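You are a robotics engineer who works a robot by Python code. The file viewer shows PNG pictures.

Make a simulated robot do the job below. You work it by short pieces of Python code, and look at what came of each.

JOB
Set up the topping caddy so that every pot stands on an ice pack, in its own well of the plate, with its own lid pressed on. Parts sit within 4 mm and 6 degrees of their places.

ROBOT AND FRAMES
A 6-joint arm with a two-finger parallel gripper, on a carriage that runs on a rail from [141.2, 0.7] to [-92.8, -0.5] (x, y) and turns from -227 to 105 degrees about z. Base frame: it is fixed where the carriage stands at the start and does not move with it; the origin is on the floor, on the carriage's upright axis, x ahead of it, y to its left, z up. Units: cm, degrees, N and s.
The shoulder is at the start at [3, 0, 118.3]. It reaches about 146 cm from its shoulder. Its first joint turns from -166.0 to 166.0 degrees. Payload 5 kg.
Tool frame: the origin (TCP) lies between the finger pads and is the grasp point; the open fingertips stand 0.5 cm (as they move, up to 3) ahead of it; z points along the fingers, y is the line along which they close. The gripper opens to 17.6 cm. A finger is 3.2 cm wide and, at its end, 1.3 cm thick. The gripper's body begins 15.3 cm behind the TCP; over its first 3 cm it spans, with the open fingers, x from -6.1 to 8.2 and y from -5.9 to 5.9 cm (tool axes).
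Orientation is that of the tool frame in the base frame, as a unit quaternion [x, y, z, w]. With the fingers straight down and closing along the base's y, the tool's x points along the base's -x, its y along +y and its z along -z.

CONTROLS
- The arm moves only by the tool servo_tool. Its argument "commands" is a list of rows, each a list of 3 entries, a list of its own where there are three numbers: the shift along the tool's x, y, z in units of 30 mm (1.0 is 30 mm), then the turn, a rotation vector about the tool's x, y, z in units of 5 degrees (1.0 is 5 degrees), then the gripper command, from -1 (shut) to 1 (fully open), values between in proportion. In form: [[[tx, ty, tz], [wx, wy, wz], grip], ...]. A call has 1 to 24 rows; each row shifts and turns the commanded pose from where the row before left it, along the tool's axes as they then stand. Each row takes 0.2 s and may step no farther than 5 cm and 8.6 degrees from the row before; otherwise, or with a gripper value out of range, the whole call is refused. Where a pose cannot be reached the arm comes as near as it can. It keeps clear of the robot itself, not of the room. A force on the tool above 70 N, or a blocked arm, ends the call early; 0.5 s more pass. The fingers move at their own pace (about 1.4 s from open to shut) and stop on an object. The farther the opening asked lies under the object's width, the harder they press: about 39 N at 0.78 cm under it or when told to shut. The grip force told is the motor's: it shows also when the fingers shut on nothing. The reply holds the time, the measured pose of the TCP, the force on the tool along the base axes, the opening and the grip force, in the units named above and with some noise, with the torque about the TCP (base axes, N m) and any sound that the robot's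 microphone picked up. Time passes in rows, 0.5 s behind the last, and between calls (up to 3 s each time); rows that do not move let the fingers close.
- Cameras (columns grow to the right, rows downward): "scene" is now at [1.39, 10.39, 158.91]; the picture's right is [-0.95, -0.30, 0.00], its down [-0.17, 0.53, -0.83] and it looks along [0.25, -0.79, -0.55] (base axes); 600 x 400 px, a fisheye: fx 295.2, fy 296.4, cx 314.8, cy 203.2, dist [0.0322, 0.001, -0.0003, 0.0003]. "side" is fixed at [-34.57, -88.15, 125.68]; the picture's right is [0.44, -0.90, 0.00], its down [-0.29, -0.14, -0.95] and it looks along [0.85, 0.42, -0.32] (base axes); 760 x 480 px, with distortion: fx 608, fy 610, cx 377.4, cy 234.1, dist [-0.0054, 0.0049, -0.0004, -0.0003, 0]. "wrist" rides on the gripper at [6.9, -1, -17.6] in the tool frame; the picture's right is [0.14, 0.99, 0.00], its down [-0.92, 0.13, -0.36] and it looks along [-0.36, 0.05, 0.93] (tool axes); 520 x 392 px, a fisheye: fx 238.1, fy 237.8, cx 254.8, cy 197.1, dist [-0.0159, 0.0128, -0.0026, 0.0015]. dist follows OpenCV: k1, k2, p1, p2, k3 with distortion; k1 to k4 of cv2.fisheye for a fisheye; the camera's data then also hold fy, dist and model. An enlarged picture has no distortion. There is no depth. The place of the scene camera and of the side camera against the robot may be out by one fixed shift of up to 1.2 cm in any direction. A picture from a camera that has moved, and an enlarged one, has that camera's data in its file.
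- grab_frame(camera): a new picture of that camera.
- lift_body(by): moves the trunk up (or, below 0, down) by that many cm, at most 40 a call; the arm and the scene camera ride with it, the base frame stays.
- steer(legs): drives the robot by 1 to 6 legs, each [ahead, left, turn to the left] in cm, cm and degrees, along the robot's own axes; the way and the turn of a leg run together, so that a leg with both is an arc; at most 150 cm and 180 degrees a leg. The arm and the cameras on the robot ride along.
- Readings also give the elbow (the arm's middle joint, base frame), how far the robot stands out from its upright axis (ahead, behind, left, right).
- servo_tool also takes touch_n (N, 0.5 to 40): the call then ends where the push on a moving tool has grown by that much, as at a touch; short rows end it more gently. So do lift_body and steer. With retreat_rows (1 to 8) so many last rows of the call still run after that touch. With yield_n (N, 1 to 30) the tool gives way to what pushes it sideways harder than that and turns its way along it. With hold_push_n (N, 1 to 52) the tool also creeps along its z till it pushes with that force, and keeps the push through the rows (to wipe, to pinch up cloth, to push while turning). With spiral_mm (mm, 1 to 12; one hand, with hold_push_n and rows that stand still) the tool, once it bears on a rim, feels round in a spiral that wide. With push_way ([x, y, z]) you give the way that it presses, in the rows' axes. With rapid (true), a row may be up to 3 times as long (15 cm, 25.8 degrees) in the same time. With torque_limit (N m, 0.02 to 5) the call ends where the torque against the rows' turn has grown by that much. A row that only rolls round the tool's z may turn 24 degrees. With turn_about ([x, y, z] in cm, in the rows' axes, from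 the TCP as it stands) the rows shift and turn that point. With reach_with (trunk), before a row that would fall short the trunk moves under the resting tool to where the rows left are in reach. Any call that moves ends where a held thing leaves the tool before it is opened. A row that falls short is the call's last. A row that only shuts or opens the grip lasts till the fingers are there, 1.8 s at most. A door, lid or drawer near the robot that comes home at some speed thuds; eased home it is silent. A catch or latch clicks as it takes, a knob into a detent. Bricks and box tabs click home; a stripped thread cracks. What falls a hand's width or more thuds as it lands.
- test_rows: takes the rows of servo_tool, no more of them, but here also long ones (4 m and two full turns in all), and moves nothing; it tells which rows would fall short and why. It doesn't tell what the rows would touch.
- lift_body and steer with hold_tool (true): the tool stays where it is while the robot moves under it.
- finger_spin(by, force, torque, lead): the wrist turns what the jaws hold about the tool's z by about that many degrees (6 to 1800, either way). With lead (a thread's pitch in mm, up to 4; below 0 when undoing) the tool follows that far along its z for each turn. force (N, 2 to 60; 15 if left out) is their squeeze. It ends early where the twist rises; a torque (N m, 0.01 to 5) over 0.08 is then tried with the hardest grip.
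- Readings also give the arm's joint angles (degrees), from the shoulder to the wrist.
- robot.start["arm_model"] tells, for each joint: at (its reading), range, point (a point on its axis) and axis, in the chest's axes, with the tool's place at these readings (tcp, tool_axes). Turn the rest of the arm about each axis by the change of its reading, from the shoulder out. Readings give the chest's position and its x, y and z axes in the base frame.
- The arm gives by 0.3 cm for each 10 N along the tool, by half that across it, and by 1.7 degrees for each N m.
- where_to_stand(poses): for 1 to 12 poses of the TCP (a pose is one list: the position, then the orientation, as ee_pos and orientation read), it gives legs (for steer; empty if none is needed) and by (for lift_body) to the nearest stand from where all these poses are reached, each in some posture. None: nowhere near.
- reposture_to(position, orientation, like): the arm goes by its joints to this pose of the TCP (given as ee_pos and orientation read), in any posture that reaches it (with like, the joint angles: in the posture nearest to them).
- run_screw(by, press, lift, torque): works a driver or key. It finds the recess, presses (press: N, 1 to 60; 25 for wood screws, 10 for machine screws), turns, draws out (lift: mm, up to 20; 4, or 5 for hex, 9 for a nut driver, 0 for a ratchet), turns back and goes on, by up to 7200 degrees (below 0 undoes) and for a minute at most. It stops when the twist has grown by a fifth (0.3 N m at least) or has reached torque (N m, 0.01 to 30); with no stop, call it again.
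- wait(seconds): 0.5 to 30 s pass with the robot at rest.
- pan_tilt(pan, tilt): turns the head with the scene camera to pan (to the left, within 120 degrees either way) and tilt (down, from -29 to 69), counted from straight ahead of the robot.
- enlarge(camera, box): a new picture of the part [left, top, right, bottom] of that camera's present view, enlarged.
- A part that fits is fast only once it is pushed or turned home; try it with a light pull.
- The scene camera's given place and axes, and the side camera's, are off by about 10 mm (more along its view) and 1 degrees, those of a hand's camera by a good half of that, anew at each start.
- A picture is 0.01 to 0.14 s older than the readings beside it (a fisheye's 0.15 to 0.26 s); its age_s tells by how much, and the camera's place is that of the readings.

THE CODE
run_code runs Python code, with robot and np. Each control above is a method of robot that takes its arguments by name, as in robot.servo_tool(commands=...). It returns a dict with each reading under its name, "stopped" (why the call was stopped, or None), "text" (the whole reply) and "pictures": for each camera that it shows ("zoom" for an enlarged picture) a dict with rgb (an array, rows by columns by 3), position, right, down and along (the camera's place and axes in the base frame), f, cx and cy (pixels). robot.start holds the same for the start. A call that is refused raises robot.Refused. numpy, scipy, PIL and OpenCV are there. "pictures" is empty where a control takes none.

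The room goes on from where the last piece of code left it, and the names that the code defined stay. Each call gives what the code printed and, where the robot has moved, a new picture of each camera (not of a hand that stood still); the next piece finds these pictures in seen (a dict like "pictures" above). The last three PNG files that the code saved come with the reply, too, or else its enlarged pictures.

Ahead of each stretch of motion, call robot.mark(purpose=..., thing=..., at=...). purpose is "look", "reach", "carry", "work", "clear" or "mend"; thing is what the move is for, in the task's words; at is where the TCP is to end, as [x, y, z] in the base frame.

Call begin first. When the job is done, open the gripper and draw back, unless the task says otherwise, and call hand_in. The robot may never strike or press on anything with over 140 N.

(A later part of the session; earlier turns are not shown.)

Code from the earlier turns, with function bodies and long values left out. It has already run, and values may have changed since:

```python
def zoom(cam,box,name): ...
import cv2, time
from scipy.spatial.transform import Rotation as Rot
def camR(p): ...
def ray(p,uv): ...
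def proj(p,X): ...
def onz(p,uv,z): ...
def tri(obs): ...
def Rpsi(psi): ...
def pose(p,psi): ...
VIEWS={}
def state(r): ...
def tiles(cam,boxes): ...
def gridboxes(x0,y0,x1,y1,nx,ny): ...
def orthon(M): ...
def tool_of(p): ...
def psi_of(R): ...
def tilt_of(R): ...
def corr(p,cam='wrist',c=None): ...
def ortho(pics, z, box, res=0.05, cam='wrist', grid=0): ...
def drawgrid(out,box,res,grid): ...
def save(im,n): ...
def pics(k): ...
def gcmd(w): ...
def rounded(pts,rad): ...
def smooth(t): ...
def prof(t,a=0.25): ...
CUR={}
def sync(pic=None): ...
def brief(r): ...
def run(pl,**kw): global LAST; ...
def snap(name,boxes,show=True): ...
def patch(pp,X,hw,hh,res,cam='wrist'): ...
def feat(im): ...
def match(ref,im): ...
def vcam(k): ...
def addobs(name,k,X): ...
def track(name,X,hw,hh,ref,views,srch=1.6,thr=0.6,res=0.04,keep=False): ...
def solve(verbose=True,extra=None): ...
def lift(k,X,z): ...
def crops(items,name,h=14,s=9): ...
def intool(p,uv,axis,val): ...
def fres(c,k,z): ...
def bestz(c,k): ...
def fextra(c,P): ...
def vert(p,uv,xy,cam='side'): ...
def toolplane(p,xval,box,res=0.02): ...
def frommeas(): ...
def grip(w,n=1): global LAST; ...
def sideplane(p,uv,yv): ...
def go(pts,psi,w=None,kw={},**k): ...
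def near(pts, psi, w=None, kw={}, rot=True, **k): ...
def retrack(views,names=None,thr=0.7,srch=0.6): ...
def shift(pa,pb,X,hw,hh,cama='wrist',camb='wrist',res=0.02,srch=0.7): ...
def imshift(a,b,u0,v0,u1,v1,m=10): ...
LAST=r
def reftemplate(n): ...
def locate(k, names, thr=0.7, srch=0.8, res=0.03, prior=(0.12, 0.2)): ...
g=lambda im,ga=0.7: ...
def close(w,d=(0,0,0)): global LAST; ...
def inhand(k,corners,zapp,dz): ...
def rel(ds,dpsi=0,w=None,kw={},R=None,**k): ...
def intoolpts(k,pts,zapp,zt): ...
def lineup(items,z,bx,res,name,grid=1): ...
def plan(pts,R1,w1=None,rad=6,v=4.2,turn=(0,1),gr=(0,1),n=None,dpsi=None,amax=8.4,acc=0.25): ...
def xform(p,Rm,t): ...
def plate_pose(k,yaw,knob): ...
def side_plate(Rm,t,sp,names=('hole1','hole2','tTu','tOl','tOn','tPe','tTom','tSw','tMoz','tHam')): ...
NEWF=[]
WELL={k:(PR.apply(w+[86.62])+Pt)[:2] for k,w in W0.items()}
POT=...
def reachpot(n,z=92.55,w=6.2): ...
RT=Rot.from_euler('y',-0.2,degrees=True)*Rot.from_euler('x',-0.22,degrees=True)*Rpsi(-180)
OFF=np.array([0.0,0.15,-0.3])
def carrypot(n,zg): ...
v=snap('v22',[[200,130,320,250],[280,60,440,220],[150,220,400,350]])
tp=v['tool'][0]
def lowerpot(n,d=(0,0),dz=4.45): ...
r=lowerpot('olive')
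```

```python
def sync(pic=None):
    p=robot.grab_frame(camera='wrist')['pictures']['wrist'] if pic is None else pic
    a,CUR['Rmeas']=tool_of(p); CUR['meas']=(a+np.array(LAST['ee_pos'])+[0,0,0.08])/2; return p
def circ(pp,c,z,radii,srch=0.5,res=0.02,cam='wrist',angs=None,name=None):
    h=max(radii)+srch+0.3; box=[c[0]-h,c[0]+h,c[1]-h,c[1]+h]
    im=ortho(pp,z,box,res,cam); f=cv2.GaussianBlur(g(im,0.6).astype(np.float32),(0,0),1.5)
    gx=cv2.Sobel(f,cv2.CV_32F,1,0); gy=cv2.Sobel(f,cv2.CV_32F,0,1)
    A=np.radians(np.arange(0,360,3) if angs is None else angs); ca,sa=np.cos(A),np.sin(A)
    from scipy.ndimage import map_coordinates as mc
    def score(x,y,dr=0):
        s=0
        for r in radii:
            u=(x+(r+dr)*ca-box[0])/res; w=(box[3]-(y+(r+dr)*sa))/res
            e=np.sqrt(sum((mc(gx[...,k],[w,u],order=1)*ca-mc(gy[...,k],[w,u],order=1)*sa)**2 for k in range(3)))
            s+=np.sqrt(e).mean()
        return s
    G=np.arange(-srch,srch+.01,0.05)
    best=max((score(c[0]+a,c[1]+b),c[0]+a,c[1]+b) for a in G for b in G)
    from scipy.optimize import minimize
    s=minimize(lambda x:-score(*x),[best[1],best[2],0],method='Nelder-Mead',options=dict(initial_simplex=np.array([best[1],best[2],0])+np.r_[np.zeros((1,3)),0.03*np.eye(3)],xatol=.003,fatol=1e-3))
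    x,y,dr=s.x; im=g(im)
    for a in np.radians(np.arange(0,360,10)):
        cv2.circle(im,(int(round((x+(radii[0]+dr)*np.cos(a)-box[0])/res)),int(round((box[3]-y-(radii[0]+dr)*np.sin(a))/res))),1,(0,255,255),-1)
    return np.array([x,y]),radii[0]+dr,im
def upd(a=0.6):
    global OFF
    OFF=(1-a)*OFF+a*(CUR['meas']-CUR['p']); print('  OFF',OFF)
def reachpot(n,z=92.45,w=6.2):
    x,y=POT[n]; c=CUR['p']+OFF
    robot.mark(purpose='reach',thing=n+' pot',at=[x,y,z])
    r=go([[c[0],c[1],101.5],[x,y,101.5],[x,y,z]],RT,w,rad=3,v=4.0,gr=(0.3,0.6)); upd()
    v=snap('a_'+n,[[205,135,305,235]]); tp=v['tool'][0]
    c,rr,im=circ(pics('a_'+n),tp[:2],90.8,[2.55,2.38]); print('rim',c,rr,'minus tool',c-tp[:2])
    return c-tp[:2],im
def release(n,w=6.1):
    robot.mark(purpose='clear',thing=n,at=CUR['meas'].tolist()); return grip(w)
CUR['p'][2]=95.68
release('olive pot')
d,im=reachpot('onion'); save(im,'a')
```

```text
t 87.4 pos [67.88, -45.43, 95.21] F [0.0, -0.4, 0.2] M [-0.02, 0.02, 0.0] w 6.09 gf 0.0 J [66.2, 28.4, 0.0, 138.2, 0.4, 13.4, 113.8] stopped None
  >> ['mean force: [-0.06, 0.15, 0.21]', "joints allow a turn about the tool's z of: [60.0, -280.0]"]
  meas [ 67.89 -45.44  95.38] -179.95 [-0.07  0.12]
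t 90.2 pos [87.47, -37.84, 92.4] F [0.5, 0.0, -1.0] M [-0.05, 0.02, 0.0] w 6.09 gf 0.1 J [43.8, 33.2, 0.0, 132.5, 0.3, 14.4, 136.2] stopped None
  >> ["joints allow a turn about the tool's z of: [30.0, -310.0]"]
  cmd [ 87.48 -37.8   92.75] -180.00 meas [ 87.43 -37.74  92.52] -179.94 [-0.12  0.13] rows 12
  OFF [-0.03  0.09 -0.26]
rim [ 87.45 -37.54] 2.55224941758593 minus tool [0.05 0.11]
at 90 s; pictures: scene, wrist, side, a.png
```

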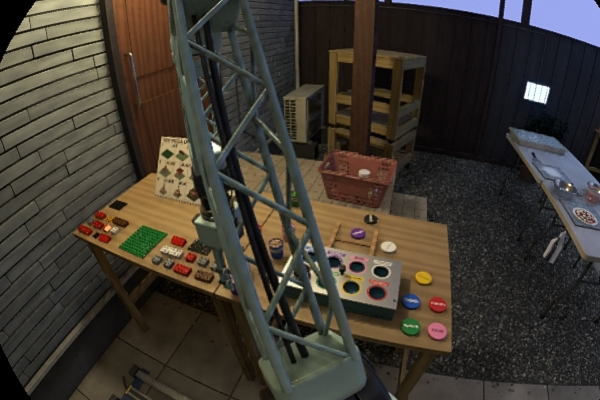

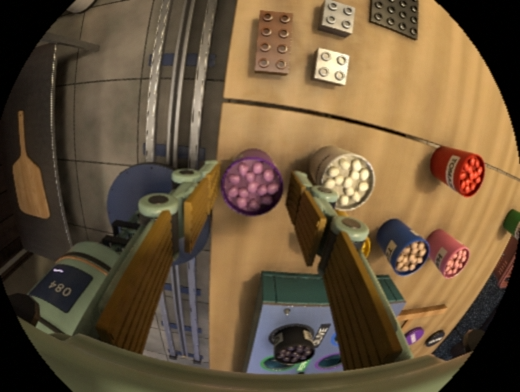

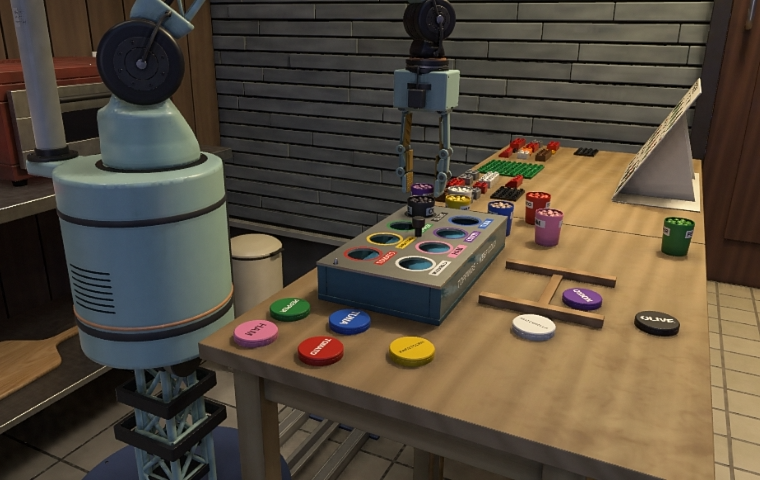

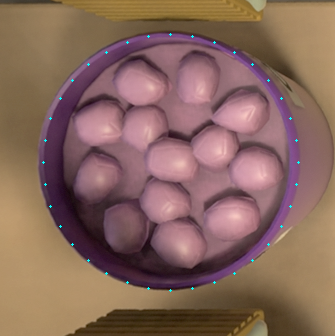

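```python
def takepot(n,d):
    zg=CUR['meas'][2]
    nd=np.array([0,d[1],0]) if abs(d[1])>0.13 else np.zeros(3)
    r=close(4.45,nd)
    assert 4.9<r['grip_width']<5.25 and r['grip_force']>12
    x,y=WELL[n]; x=x-d[0]; c=CUR['p']+OFF; h=zg-84.75
    robot.mark(purpose='carry',thing=n+' pot',at=[x,y,91.9+h])
    r=go([[c[0],c[1],96+h],[x,y,96+h],[x,y,91.9+h]],RT,rad=3,v=3.4); upd()
    k='h_'+n; v=snap(k,[[205,130,305,230],[150,30,400,180],[170,210,350,350]])
    locate(k,NEWF,thr=.7); tp=v['tool'][0]
    c,rr,im=circ(pics(k),tp[:2],tp[2]-(zg-90.8),[2.55,2.38]); e=WELL[n]-c; print('rim',c,rr,'to well',e)
    im2=g(ortho(pics(k),90.97,[WELL[n][0]-3.35,WELL[n][0]+3.35,WELL[n][1]-3.35,WELL[n][1]+3.35],0.02,grid=1))
    hh=min(im.shape[0],im2.shape[0]); save(np.hstack([im[:hh],im2[:hh]]),'a')
    u=proj(corr(VIEWS['start']['side'],'side'),[WELL[n][0],WELL[n][1],94]); zoom('side',[int(u[0]-50),int(u[1]-35),int(u[0]+50),int(u[1]+35)],'c')
    return e
e=takepot('onion',d)
```

```text
t 91.3 pos [87.46, -37.85, 92.41] F [-1.1, -0.5, 0.4] M [-0.03, 0.05, 0.01] w 5.12 gf 23.4 J [43.9, 33.2, 0.0, 132.5, 0.3, 14.4, 136.2] stopped None
  >> ['mean force: [0.08, -0.04, 0.01]', "joints allow a turn about the tool's z of: [30.0, -310.0]"]
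  meas [ 87.42 -37.75  92.53] -179.93 [-0.11  0.12]
t 95.3 pos [60.13, -54.1, 99.36] F [-0.3, 0.0, -0.4] M [0.05, 0.03, -0.01] w 5.12 gf 22.5 J [77.0, 26.8, 0.0, 129.9, 0.0, 23.3, 103.3] stopped None
  >> ["joints allow a turn about the tool's z of: [70.0, -270.0]"]
  cmd [ 60.08 -54.35  99.93] -180.00 meas [ 60.17 -54.11  99.48] -179.84 [-0.12  0.11] rows 18
  OFF [ 0.04  0.18 -0.37]
locate h_onion [ 0.   -0.04  0.03 -0.03  0.02 -0.08] {'tTuN': 0.01, 'tOlN': 0.01, 'tTomN': 0.0, 'tMozN': 0.01, 'tHamN': 0.01} 
  true [ 60.21 -54.17  99.55] -179.92 [-0.14  0.07]
rim [ 60.05 -54.13] 2.552912375094047 to well [ 0.05 -0.13]
c (479, 760, 3) {'position': array([-34.57, -88.15, 125.68]), 'right': array([ 0.44, -0.9 ,  0.  ]), 'down': array([-0.29, -0.14, -0.95]), 'along': array([ 0.85,  0.42, -0.32]), 'f': 4168.9, 'cx': -125.0, 'cy': 363.1, 'age_s': 0.09}
at 95 s; pictures: scene, wrist, side, a.png, c.png
```

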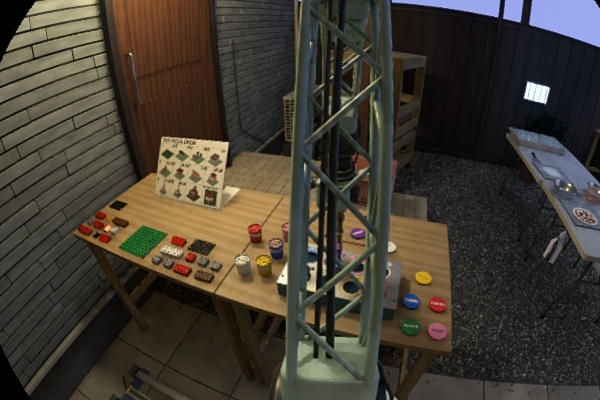

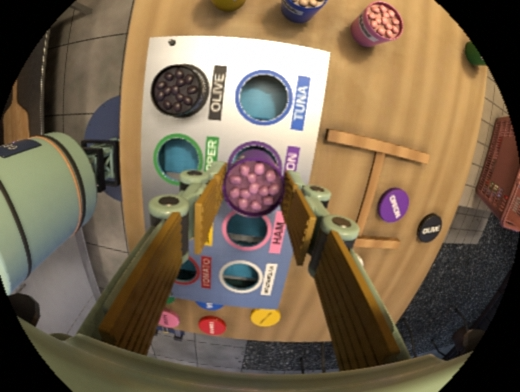

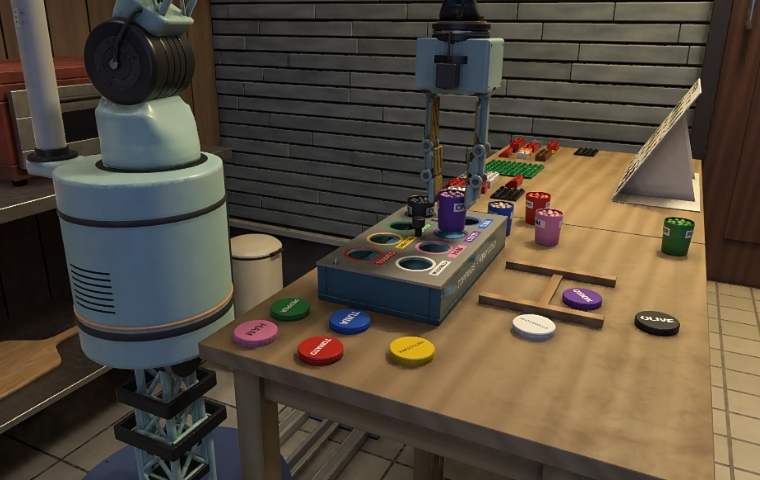

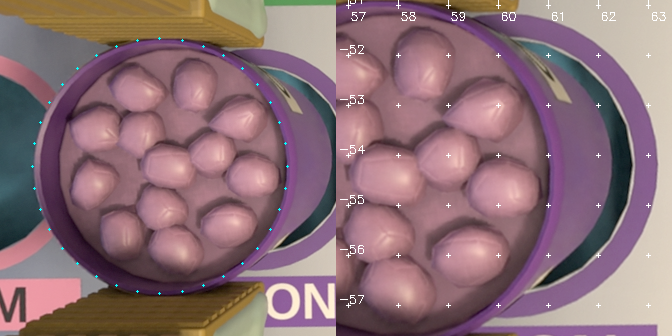

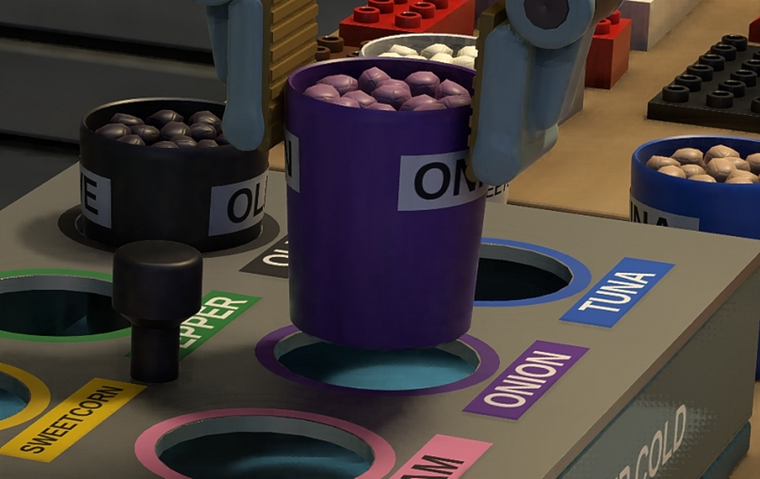

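```python
def setpot(n,e):
    z0=VIEWS['h_'+n]['tool'][0][2]; m0=CUR['meas'][2]
    r=lowerpot(n,0.7*e,dz=4.4)
    drop=m0-CUR['meas'][2]; print('  dropped',drop)
    assert 3.7<drop<4.45
    release(n+' pot')
setpot('onion',e)
d,im=reachpot('mozzarella'); save(im,'b')
assert np.abs(d).max()<0.35
e=takepot('mozzarella',d)
```

```text
t 97.9 pos [60.35, -54.3, 95.44] F [-0.1, 1.1, 0.6] M [0.02, -0.02, 0.02] w 5.12 gf 22.9 J [77.0, 30.6, 0.0, 131.0, 0.1, 18.5, 103.3] stopped stopped in row 8: the force on the tool changed by as much as was asked; the commanded pose now lies on the row's line, as far along as the tool got
  >> ["joints allow a turn about the tool's z of: [70.0, -270.0]", "stopped in row 8: the force on the tool changed by as much as was asked; the commanded pose now lies on the row's line, as far along as the tool got"]
  cmd [ 60.11 -54.44  95.53] -180.00 meas [ 60.3  -54.28  95.5 ] -179.95 [-0.11  0.12] rows 8
  cmd now [ 60.11 -54.44  95.94]
  dropped 3.9857114867079275
t 98.7 pos [60.35, -54.29, 95.44] F [0.3, 0.0, 0.6] M [0.02, -0.02, 0.02] w 6.08 gf 0.1 J [77.0, 30.6, 0.0, 131.0, 0.1, 18.5, 103.2] stopped None
  >> ['mean force: [-0.11, -0.05, 0.29]', "joints allow a turn about the tool's z of: [70.0, -270.0]"]
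  meas [ 60.3  -54.27  95.5 ] -179.95 [-0.11  0.13]
t 102.2 pos [89.16, -45.89, 92.22] F [-0.1, 0.2, -0.3] M [0.04, 0.04, 0.0] w 6.18 gf 0.0 J [48.1, 36.1, 0.0, 123.9, -0.6, 20.0, 133.0] stopped None
  >> ["joints allow a turn about the tool's z of: [40.0, -300.0]"]
  cmd [ 89.08 -46.05  92.82] -180.00 meas [ 89.14 -45.88  92.25] 179.95 [-0.31 -0.14] rows 15
  OFF [ 0.06  0.17 -0.49]
rim [ 89.07 -45.76] 2.5977137534271266 minus tool [-0.04  0.11]
t 102.9 pos [89.15, -45.9, 92.23] F [0.2, 0.0, -0.4] M [-0.02, 0.01, -0.02] w 5.09 gf 22.8 J [48.3, 36.0, 0.0, 124.0, 0.7, 19.6, 131.5] stopped None
  >> ['mean force: [-0.24, -0.08, 0.1]', "joints allow a turn about the tool's z of: [40.0, -300.0]"]
  meas [ 89.08 -45.91  92.35] -179.93 [ 0.24 -0.07]
t 108.0 pos [44.38, -54.47, 99.4] F [0.3, -0.4, -0.6] M [0.02, 0.0, 0.01] w 5.09 gf 22.7 J [93.3, 26.3, 0.0, 131.5, 0.1, 22.1, 87.1] stopped None
  >> ["joints allow a turn about the tool's z of: [80.0, -260.0]"]
  cmd [ 44.46 -54.63  99.89] -180.00 meas [ 44.47 -54.48  99.51] 179.93 [-0.18 -0.1 ] rows 23
  OFF [ 0.03  0.16 -0.43]
locate h_mozzarella [-0.07 -0.05 -0.03 -0.02  0.03 -0.04] {'tOnN': 0.0, 'tSwN': 0.0, 'tHamN': 0.0} 
  true [ 44.49 -54.53  99.51] 179.90 [-0.21 -0.12]
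rim [ 44.3  -54.51] 2.541303361248196 to well [0.17 0.06]
c (479, 760, 3) {'position': array([-34.57, -88.15, 125.68]), 'right': array([ 0.44, -0.9 ,  0.  ]), 'down': array([-0.29, -0.14, -0.95]), 'along': array([ 0.85,  0.42, -0.32]), 'f': 4168.9, 'cx': 115.0, 'cy': 171.6, 'age_s': 0.075}
at 108 s; pictures: scene, wrist, side, b.png, a.png, c.png
```

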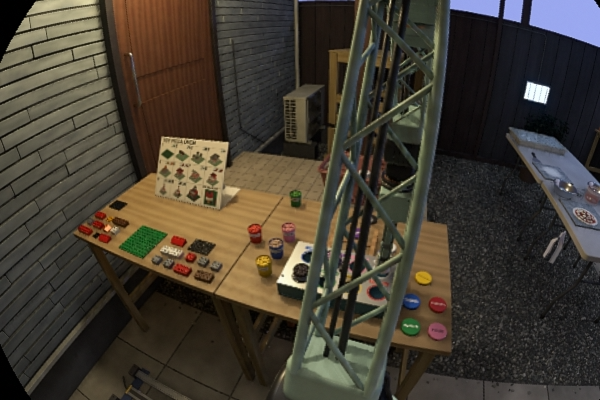

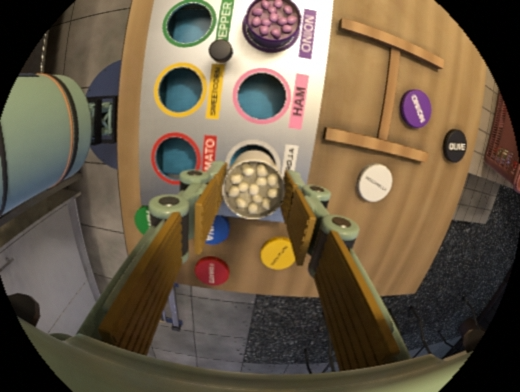

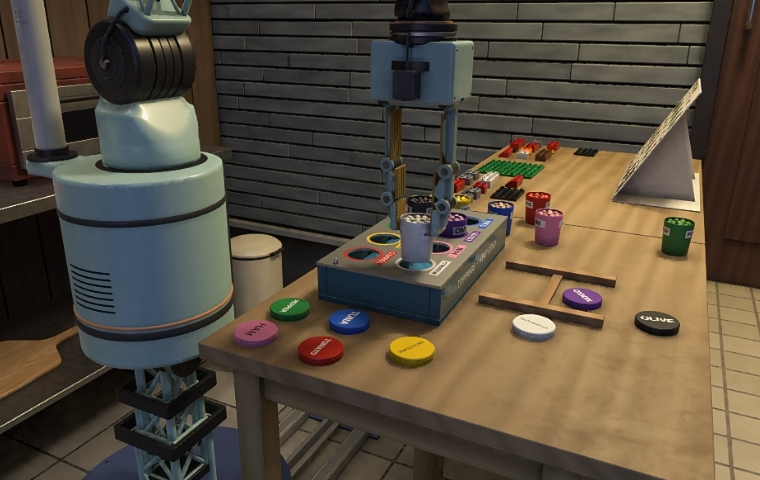

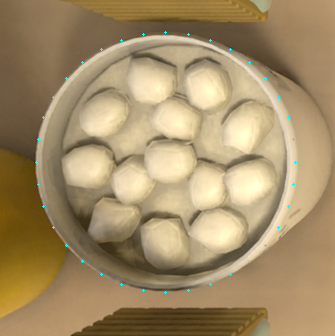

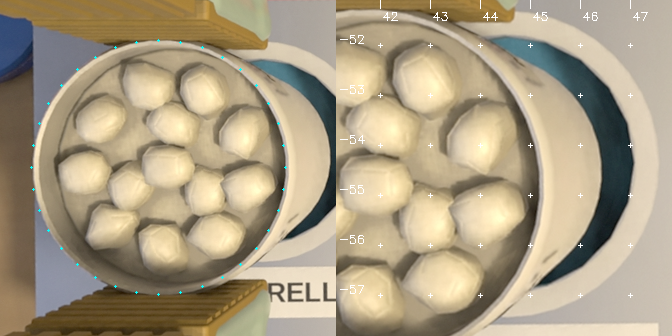

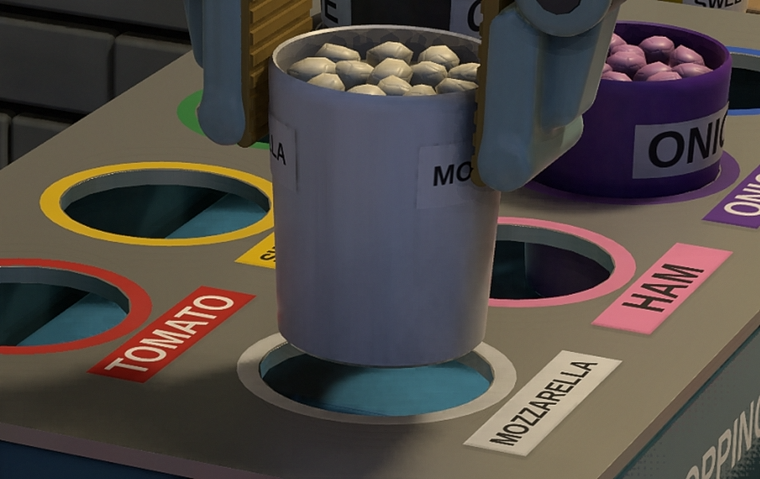

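```python
setpot('mozzarella',e)
d,im=reachpot('sweetcorn'); save(im,'b')
assert np.abs(d).max()<0.35
e=takepot('sweetcorn',d)
```

```text
t 110.6 pos [44.67, -54.52, 95.19] F [-1.0, -0.7, 0.7] M [0.02, 0.03, 0.0] w 5.09 gf 22.8 J [93.1, 30.3, 0.0, 132.6, 0.0, 17.1, 87.3] stopped stopped in row 8: the force on the tool changed by as much as was asked; the commanded pose now lies on the row's line, as far along as the tool got
  >> ["joints allow a turn about the tool's z of: [80.0, -260.0]", "stopped in row 8: the force on the tool changed by as much as was asked; the commanded pose now lies on the row's line, as far along as the tool got"]
  cmd [ 44.58 -54.59  95.49] -180.00 meas [ 44.69 -54.49  95.35] -179.96 [-0.06 -0.02] rows 8
  cmd now [ 44.58 -54.59  95.73]
  dropped 4.157933878151809
t 111.1 pos [44.67, -54.51, 95.18] F [0.2, -0.6, 0.9] M [0.02, 0.04, 0.0] w 6.04 gf 0.0 J [93.1, 30.2, 0.0, 132.7, 0.1, 17.0, 87.2] stopped None
  >> ['mean force: [0.23, -0.15, -0.1]', "joints allow a turn about the tool's z of: [80.0, -260.0]"]
  meas [ 44.69 -54.48  95.34] -179.97 [-0.02 -0.11]
t 114.8 pos [81.94, -48.05, 92.23] F [-0.1, -0.8, -0.8] M [-0.03, 0.02, 0.0] w 6.14 gf 0.2 J [54.6, 34.8, 0.0, 127.4, -0.2, 17.9, 125.7] stopped None
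  >> ["joints allow a turn about the tool's z of: [40.0, -300.0]"]
  cmd [ 82.02 -48.08  92.88] -180.00 meas [ 81.9  -47.98  92.37] -179.58 [-0.17  0.03] rows 17
  OFF [-0.06  0.13 -0.48]
rim [ 81.97 -47.73] 2.586828781480665 minus tool [0.12 0.17]
t 116.2 pos [81.97, -47.79, 92.49] F [-0.5, -0.8, -0.4] M [-0.04, -0.01, 0.0] w 5.13 gf 23.0 J [54.6, 34.7, 0.0, 127.6, -0.3, 17.6, 125.9] stopped None
  >> ["joints allow a turn about the tool's z of: [40.0, -300.0]"]
  meas [ 81.91 -47.85  92.49] -179.66 [-0.2  -0.15]
t 120.0 pos [52.09, -45.85, 99.57] F [0.4, -0.7, -0.3] M [0.08, 0.05, 0.0] w 5.13 gf 22.5 J [84.3, 22.2, 0.0, 141.6, -0.2, 16.0, 96.0] stopped None
  >> ["joints allow a turn about the tool's z of: [70.0, -270.0]"]
  cmd [ 52.13 -45.67 100.  ] -180.00 meas [ 52.13 -45.81  99.62] -179.62 [-0.16 -0.17] rows 17
  OFF [-0.02 -0.04 -0.41]
locate h_sweetcorn [ 0.01  0.13  0.04  0.05 -0.   -0.11] {'tTuN': 0.01, 'tOlN': 0.0, 'tOnN': 0.01, 'tPeN': 0.02, 'tTomN': 0.01, 'tHamN': 0.01} 
  true [ 52.18 -45.65  99.64] -179.73 [-0.16 -0.13]
rim [ 52.19 -45.63] 2.528986288535982 to well [-0.01  0.09]
c (479, 760, 3) {'position': array([-34.57, -88.15, 125.68]), 'right': array([ 0.44, -0.9 ,  0.  ]), 'down': array([-0.29, -0.14, -0.95]), 'along': array([ 0.85,  0.42, -0.32]), 'f': 4173.8, 'cx': 334.6, 'cy': 329.0, 'age_s': 0.096}
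at 120 s; pictures: scene, wrist, side, b.png, a.png, c.png
```

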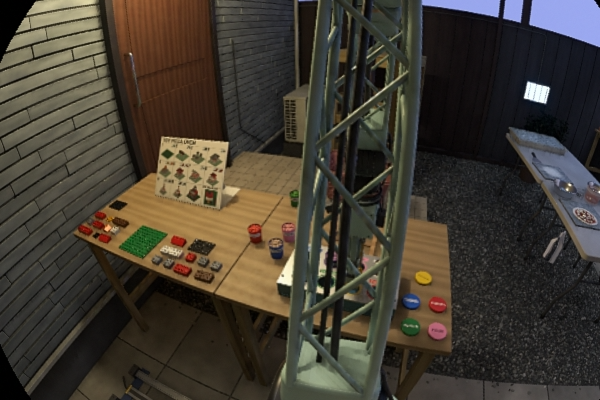

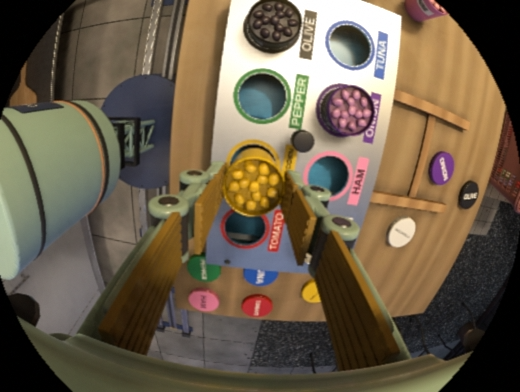

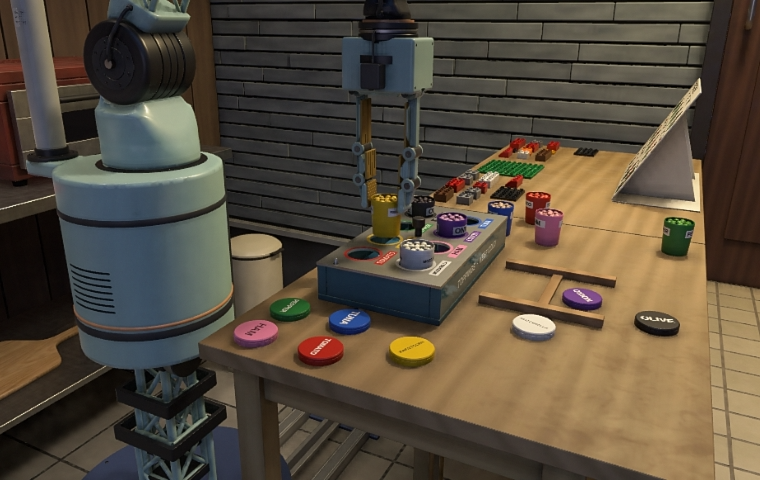

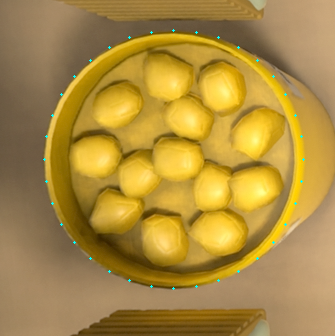

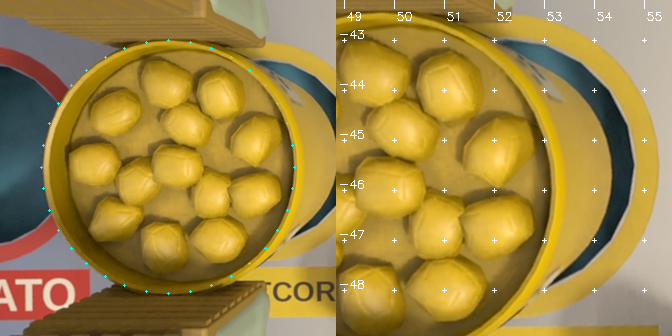

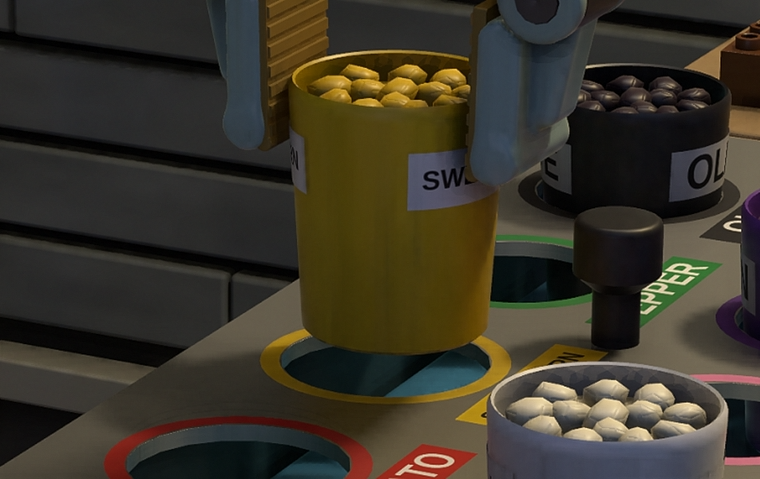

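```python
setpot('sweetcorn',e)
d,im=reachpot('tuna'); save(im,'b')
assert np.abs(d).max()<0.35
e=takepot('tuna',d)
```

```text
t 122.7 pos [52.18, -45.58, 95.43] F [-0.8, 0.1, 0.7] M [-0.01, 0.03, -0.01] w 5.13 gf 21.9 J [84.3, 26.8, 0.0, 143.1, -0.2, 10.0, 95.9] stopped stopped in row 8: the force on the tool changed by as much as was asked; the commanded pose now lies on the row's line, as far along as the tool got
  >> ["joints allow a turn about the tool's z of: [80.0, -270.0]", "stopped in row 8: the force on the tool changed by as much as was asked; the commanded pose now lies on the row's line, as far along as the tool got"]
  cmd [ 52.12 -45.6   95.6 ] -180.00 meas [ 52.12 -45.6   95.5 ] -179.67 [-0.1  -0.13] rows 8
  cmd now [ 52.12 -45.6   95.87]
  dropped 4.123964301338333
t 123.3 pos [52.18, -45.56, 95.42] F [-0.3, 0.5, -0.6] M [-0.01, 0.01, -0.02] w 6.1 gf 0.0 J [84.3, 26.8, 0.0, 143.1, -0.2, 9.9, 95.9] stopped None
  >> ['mean force: [-0.26, 0.33, 0.22]', "joints allow a turn about the tool's z of: [80.0, -270.0]"]
  meas [ 52.12 -45.59  95.49] -179.67 [-0.09 -0.2 ]
t 126.6 pos [81.58, -56.85, 92.27] F [-0.6, -0.6, -0.5] M [0.0, 0.01, -0.01] w 6.13 gf 0.0 J [59.5, 38.0, 0.0, 118.2, 0.3, 24.0, 120.6] stopped None
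  >> ["joints allow a turn about the tool's z of: [50.0, -290.0]"]
  cmd [ 81.62 -56.99  92.86] -180.00 meas [ 81.62 -56.84  92.35] -179.78 [0.   0.13] rows 15
  OFF [-0.01  0.08 -0.47]
rim [ 81.71 -57.  ] 2.567638038198487 minus tool [ 0.05 -0.17]
t 127.6 pos [81.59, -57.11, 92.33] F [-0.4, 0.3, 0.1] M [0.0, 0.02, 0.01] w 5.02 gf 22.8 J [59.5, 38.0, 0.0, 117.9, 0.3, 24.1, 120.6] stopped None
  >> ["joints allow a turn about the tool's z of: [50.0, -290.0]"]
  meas [ 81.58 -57.08  92.36] -179.81 [-0.    0.01]
t 130.3 pos [67.74, -54.18, 99.58] F [0.3, 0.2, -1.0] M [-0.04, 0.02, -0.02] w 5.02 gf 22.0 J [69.8, 27.8, 0.0, 127.4, 0.2, 24.9, 110.3] stopped None
  >> ["joints allow a turn about the tool's z of: [60.0, -280.0]"]
  cmd [ 67.87 -54.24  99.98] -180.00 meas [ 67.7  -54.1   99.66] -179.94 [-0.02  0.1 ] rows 11
  OFF [-0.1   0.11 -0.38]
locate h_tuna [ 0.05 -0.08 -0.02 -0.03  0.    0.03] {'tOnN': 0.01, 'tTomN': 0.01, 'tMozN': 0.01, 'tHamN': 0.01} 
  true [ 67.71 -54.1   99.64] -179.91 [-0.02  0.07]
rim [ 67.52 -54.08] 2.5396483589503838 to well [ 0.39 -0.09]
c (479, 760, 3) {'position': array([-34.57, -88.15, 125.68]), 'right': array([ 0.44, -0.9 ,  0.  ]), 'down': array([-0.29, -0.14, -0.95]), 'along': array([ 0.85,  0.42, -0.32]), 'f': 4168.9, 'cx': -220.8, 'cy': 438.3, 'age_s': 0.087}
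at 130 s; pictures: scene, wrist, side, b.png, a.png, c.png
```

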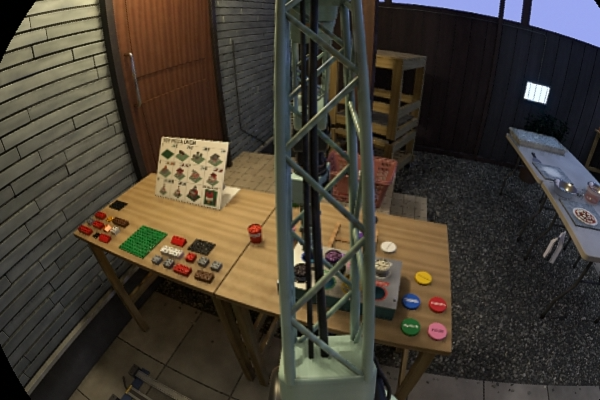

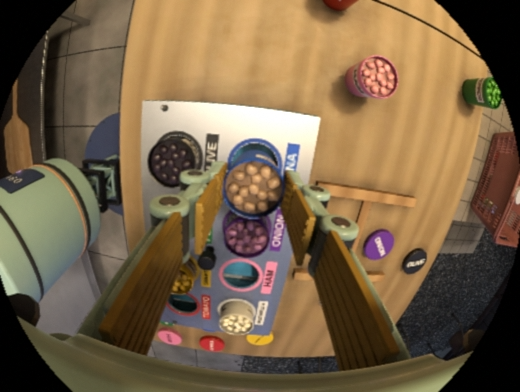

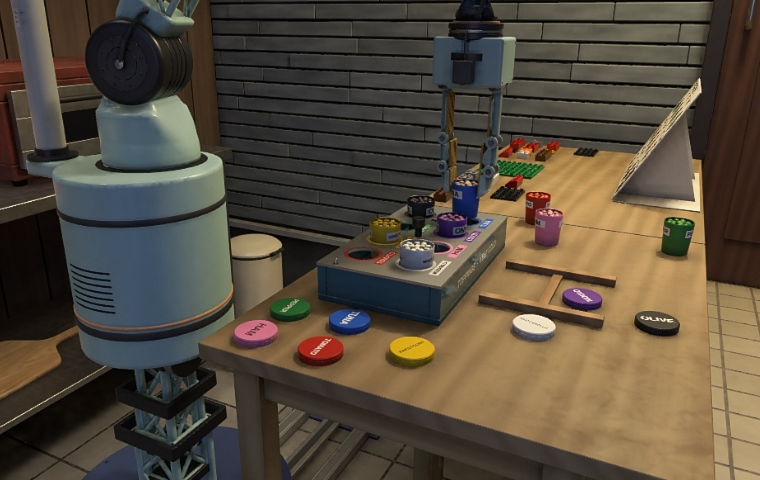

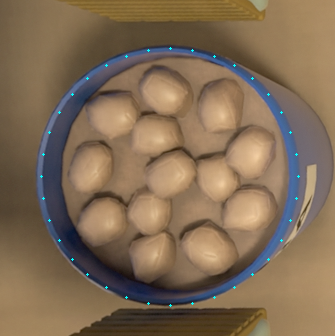

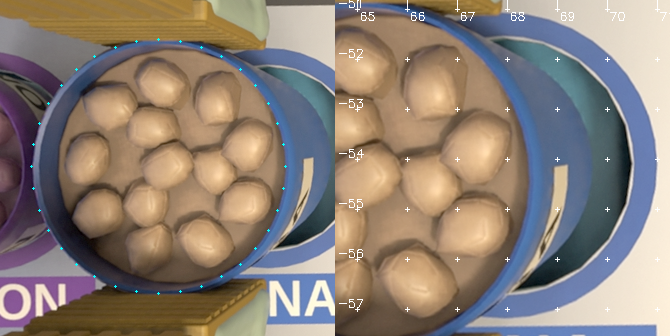

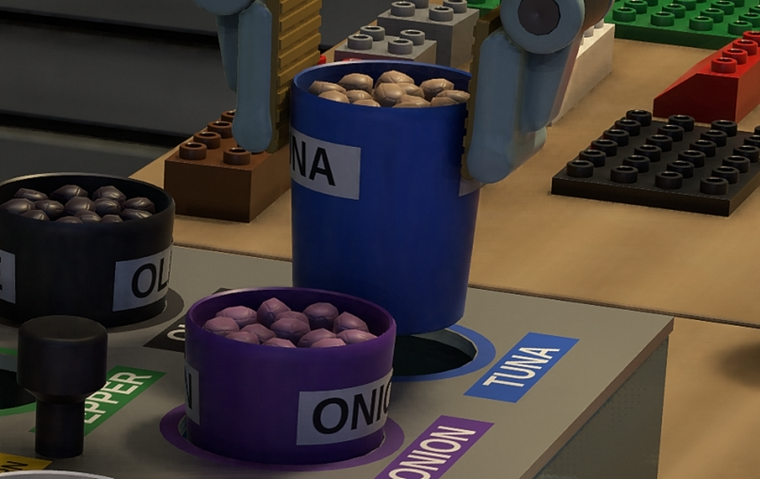

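```python
setpot('tuna',e*0.9)
d,im=reachpot('ham'); save(im,'b')
assert np.abs(d).max()<0.35
e=takepot('ham',d)
```

```text
t 133.0 pos [68.12, -54.25, 95.31] F [-0.2, 1.3, 0.1] M [0.02, 0.02, -0.03] w 5.02 gf 22.2 J [69.5, 31.7, 0.0, 128.1, 0.3, 20.3, 110.6] stopped stopped in row 8: the force on the tool changed by as much as was asked; the commanded pose now lies on the row's line, as far along as the tool got
  >> ["joints allow a turn about the tool's z of: [60.0, -280.0]", "stopped in row 8: the force on the tool changed by as much as was asked; the commanded pose now lies on the row's line, as far along as the tool got"]
  cmd [ 68.12 -54.3   95.58] -180.00 meas [ 68.12 -54.26  95.4 ] -179.88 [-0.09  0.02] rows 8
  cmd now [ 68.12 -54.3   95.72]
  dropped 4.2603068345633375
t 133.6 pos [68.12, -54.25, 95.31] F [-0.4, -0.4, 0.5] M [0.02, 0.01, 0.05] w 6.13 gf 0.1 J [69.5, 31.7, 0.0, 128.1, 0.3, 20.3, 110.6] stopped None
  >> ['mean force: [0.17, 0.07, 0.0]', "joints allow a turn about the tool's z of: [60.0, -280.0]"]
  meas [ 68.12 -54.26  95.4 ] -179.87 [-0.09  0.02]
t 136.2 pos [80.89, -66.86, 92.3] F [0.7, -0.1, 0.0] M [0.04, 0.0, 0.01] w 6.13 gf 0.0 J [63.8, 42.1, 0.0, 106.7, 0.2, 31.4, 116.4] stopped None
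  >> ["joints allow a turn about the tool's z of: [50.0, -290.0]"]
  cmd [ 80.82 -66.89  92.83] -180.00 meas [ 80.95 -66.85  92.36] -179.86 [-0.08  0.09] rows 11
  OFF [ 0.04  0.07 -0.43]
rim [ 80.66 -66.79] 2.552215120011965 minus tool [-0.36  0.06]
Traceback (most recent call last):
  File "code61", line 4, in <module>
    assert np.abs(d).max()<0.35
           ^^^^^^^^^^^^^^^^^^^^
AssertionError
at 136 s; pictures: scene, wrist, side, b.png
```

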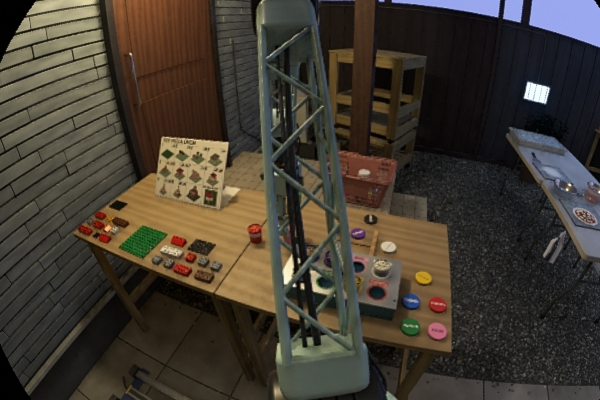

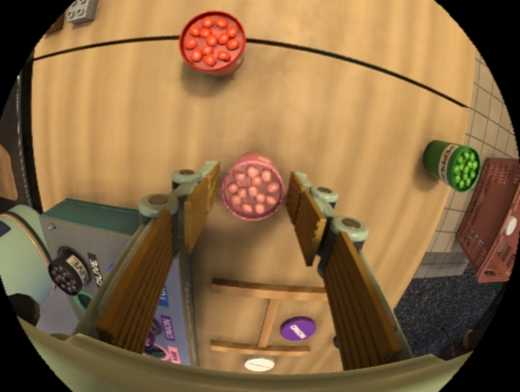

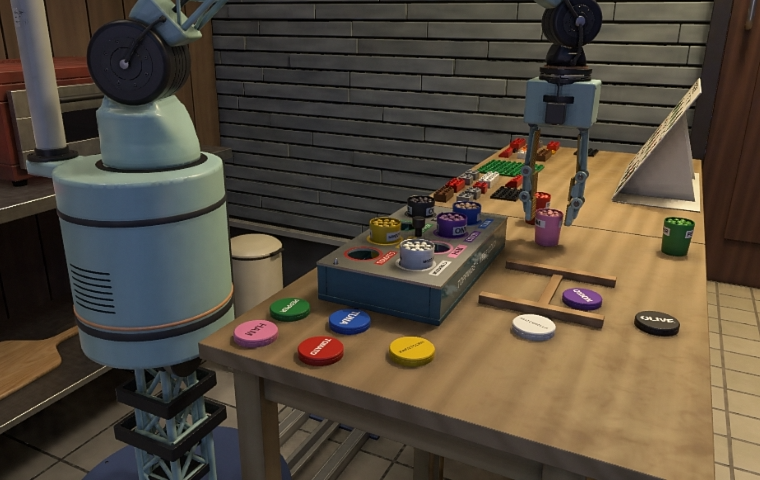

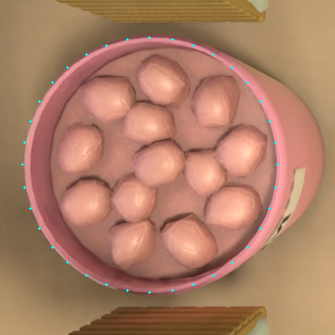

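```python
def upd(a=0.6):
    global OFF
    OFF=np.array([0.02,0.08,(1-a)*OFF[2]+a*(CUR['meas']-CUR['p'])[2]]); print('  OFF',OFF,'now',CUR['meas']-CUR['p'])
OFF[:2]=[0.02,0.08]
e=takepot('ham',d)
```

```text
t 137.0 pos [80.89, -66.87, 92.3] F [0.7, 0.4, -0.7] M [-0.08, -0.03, -0.01] w 5.08 gf 22.5 J [63.7, 42.1, 0.0, 106.7, 0.1, 31.3, 116.4] stopped None
  >> ['mean force: [0.18, -0.19, -0.01]', "joints allow a turn about the tool's z of: [50.0, -290.0]"]
  meas [ 80.96 -66.87  92.36] -179.86 [-0.07  0.02]
t 141.0 pos [52.63, -54.43, 99.55] F [-0.4, -0.2, -1.5] M [0.01, -0.03, 0.02] w 5.08 gf 22.8 J [84.9, 26.3, 0.0, 131.2, 0.1, 22.6, 95.3] stopped None
  >> ["joints allow a turn about the tool's z of: [70.0, -260.0]"]
  cmd [ 52.62 -54.43  99.95] -180.00 meas [ 52.6  -54.45  99.67] -179.83 [-0.17  0.14] rows 18
  OFF [ 0.02  0.08 -0.34] now [-0.02 -0.02 -0.28]
locate h_ham [ 0.07  0.01 -0.08 -0.01 -0.03 -0.12] {'tTuN': 0.0, 'tOlN': 0.01, 'tOnN': 0.01, 'tPeN': 0.01, 'tMozN': 0.01} 
  true [ 52.64 -54.46  99.63] -179.94 [-0.15  0.13]
rim [ 52.27 -54.45] 2.5487700107120004 to well [0.02 0.09]
c (479, 760, 3) {'position': array([-34.57, -88.15, 125.68]), 'right': array([ 0.44, -0.9 ,  0.  ]), 'down': array([-0.29, -0.14, -0.95]), 'along': array([ 0.85,  0.42, -0.32]), 'f': 4173.8, 'cx': -8.9, 'cy': 274.2, 'age_s': 0.094}
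at 141 s; pictures: scene, wrist, side, a.png, c.png
```

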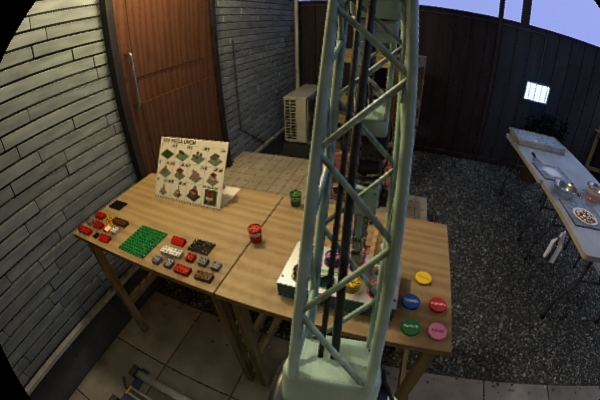

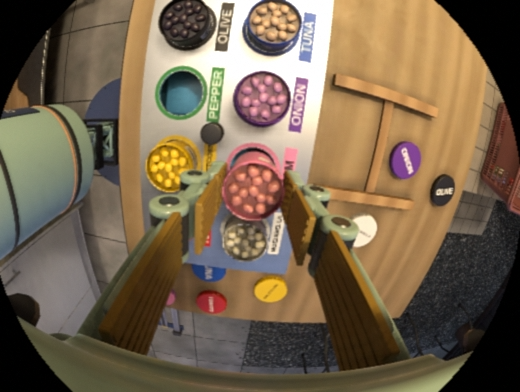

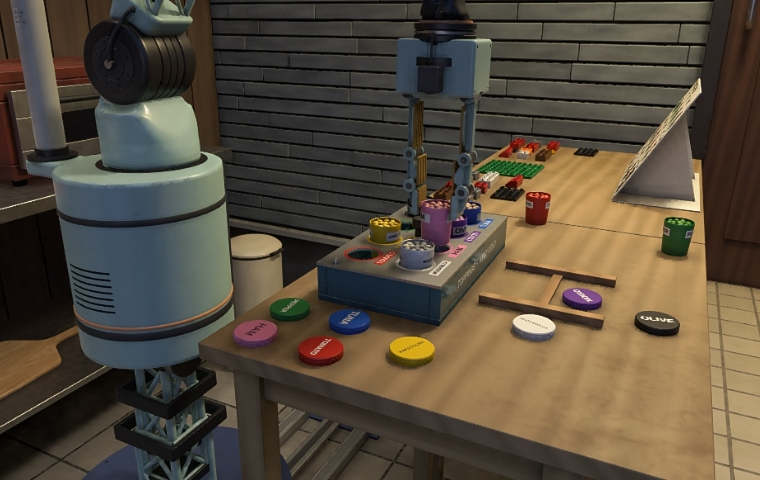

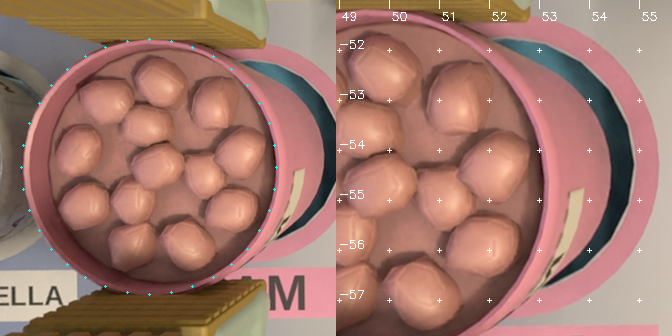

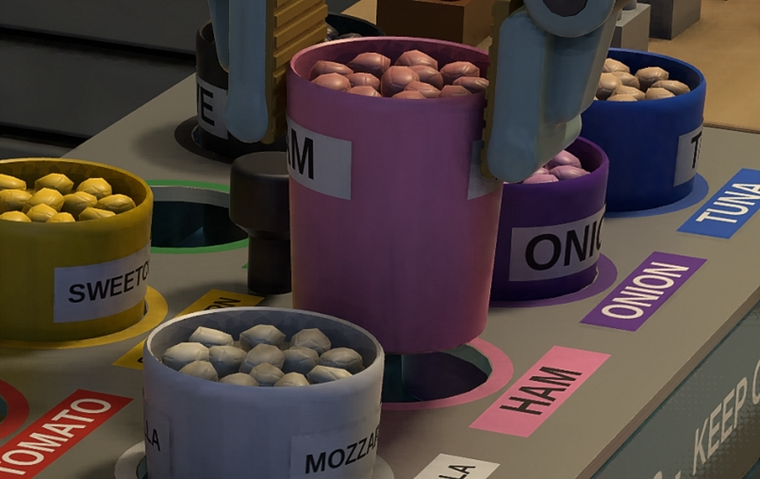

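```python
def go(pts,psi,w=None,kw={},**k):
    R=psi if isinstance(psi,Rot) else Rpsi(psi); pts=[np.array(p,float)-OFF for p in pts]
    pl=plan(pts,R,w,**k)
    while len(pl[0])>24 and k.get('v',4.2)<4.85:
        k['v']=k.get('v',4.2)+0.1; pl=plan(pts,R,w,**k)
    return run(pl,**kw)
setpot('ham',e)
d,im=reachpot('pepper'); save(im,'b')
assert np.abs(d).max()<0.45
e=takepot('pepper',d)
```

```text
t 143.7 pos [52.61, -54.45, 95.33] F [0.3, 0.2, 1.0] M [-0.05, 0.02, -0.02] w 5.08 gf 22.3 J [84.8, 30.3, 0.0, 132.4, 0.1, 17.5, 95.4] stopped stopped in row 8: the force on the tool changed by as much as was asked; the commanded pose now lies on the row's line, as far along as the tool got
  >> ["joints allow a turn about the tool's z of: [80.0, -270.0]", "stopped in row 8: the force on the tool changed by as much as was asked; the commanded pose now lies on the row's line, as far along as the tool got"]
  cmd [ 52.63 -54.36  95.55] -180.00 meas [ 52.62 -54.39  95.38] -179.79 [-0.11  0.13] rows 8
  cmd now [ 52.63 -54.36  95.65]
  dropped 4.293503463688353
t 144.3 pos [52.61, -54.44, 95.33] F [0.2, 0.5, 0.0] M [0.06, 0.01, -0.02] w 6.16 gf 0.1 J [84.8, 30.2, 0.0, 132.5, 0.2, 17.3, 95.4] stopped None
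  >> ['mean force: [0.21, 0.38, 0.13]', "joints allow a turn about the tool's z of: [80.0, -270.0]"]
  meas [ 52.62 -54.38  95.38] -179.79 [-0.1   0.05]
t 148.7 pos [86.77, -89.45, 92.34] F [0.6, 0.2, 0.0] M [-0.01, -0.03, 0.01] w 6.16 gf 0.1 J [66.6, 57.5, 0.0, 68.2, 0.1, 54.4, 113.7] stopped None
  >> ["joints allow a turn about the tool's z of: [50.0, -280.0]"]
  cmd [ 86.78 -89.41  92.79] -180.00 meas [ 86.81 -89.41  92.38] -179.84 [-0.1  0.1] rows 21
  OFF [ 0.02  0.08 -0.38] now [ 0.03  0.   -0.41]
rim [ 86.54 -89.18] 2.5603457345851828 minus tool [-0.3   0.19]
t 149.9 pos [86.96, -89.24, 92.25] F [0.3, -0.6, 0.0] M [0.02, -0.03, -0.03] w 5.09 gf 22.9 J [66.6, 57.4, 0.0, 68.6, 0.1, 54.0, 113.7] stopped None
  >> ["joints allow a turn about the tool's z of: [50.0, -280.0]"]
  meas [ 86.9  -89.19  92.32] -179.84 [-0.13  0.05]
t 155.0 pos [60.45, -45.49, 99.48] F [-0.1, -0.4, -1.8] M [-0.02, 0.01, -0.03] w 5.09 gf 22.4 J [74.4, 22.9, 0.0, 139.9, 0.2, 17.3, 105.7] stopped None
  >> ["joints allow a turn about the tool's z of: [60.0, -280.0]"]
  cmd [ 60.27 -45.52  99.91] -180.00 meas [ 60.47 -45.51  99.62] -179.74 [-0.07  0.14] rows 24
  OFF [ 0.02  0.08 -0.33] now [ 0.19  0.   -0.29]
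locate h_pepper [-0.04 -0.01  0.   -0.04 -0.04 -0.16] {'tOlN': 0.0, 'tOnN': 0.01, 'tTomN': 0.01} 
  true [ 60.44 -45.54  99.68] -179.91 [-0.02  0.11]
rim [ 59.94 -45.49] 2.5521136077302766 to well [0.05 0.05]
c (479, 760, 3) {'position': array([-34.57, -88.15, 125.68]), 'right': array([ 0.44, -0.9 ,  0.  ]), 'down': array([-0.29, -0.14, -0.95]), 'along': array([ 0.85,  0.42, -0.32]), 'f': 4173.8, 'cx': 204.0, 'cy': 411.0, 'age_s': 0.077}
at 155 s; pictures: scene, wrist, side, b.png, a.png, c.png
```

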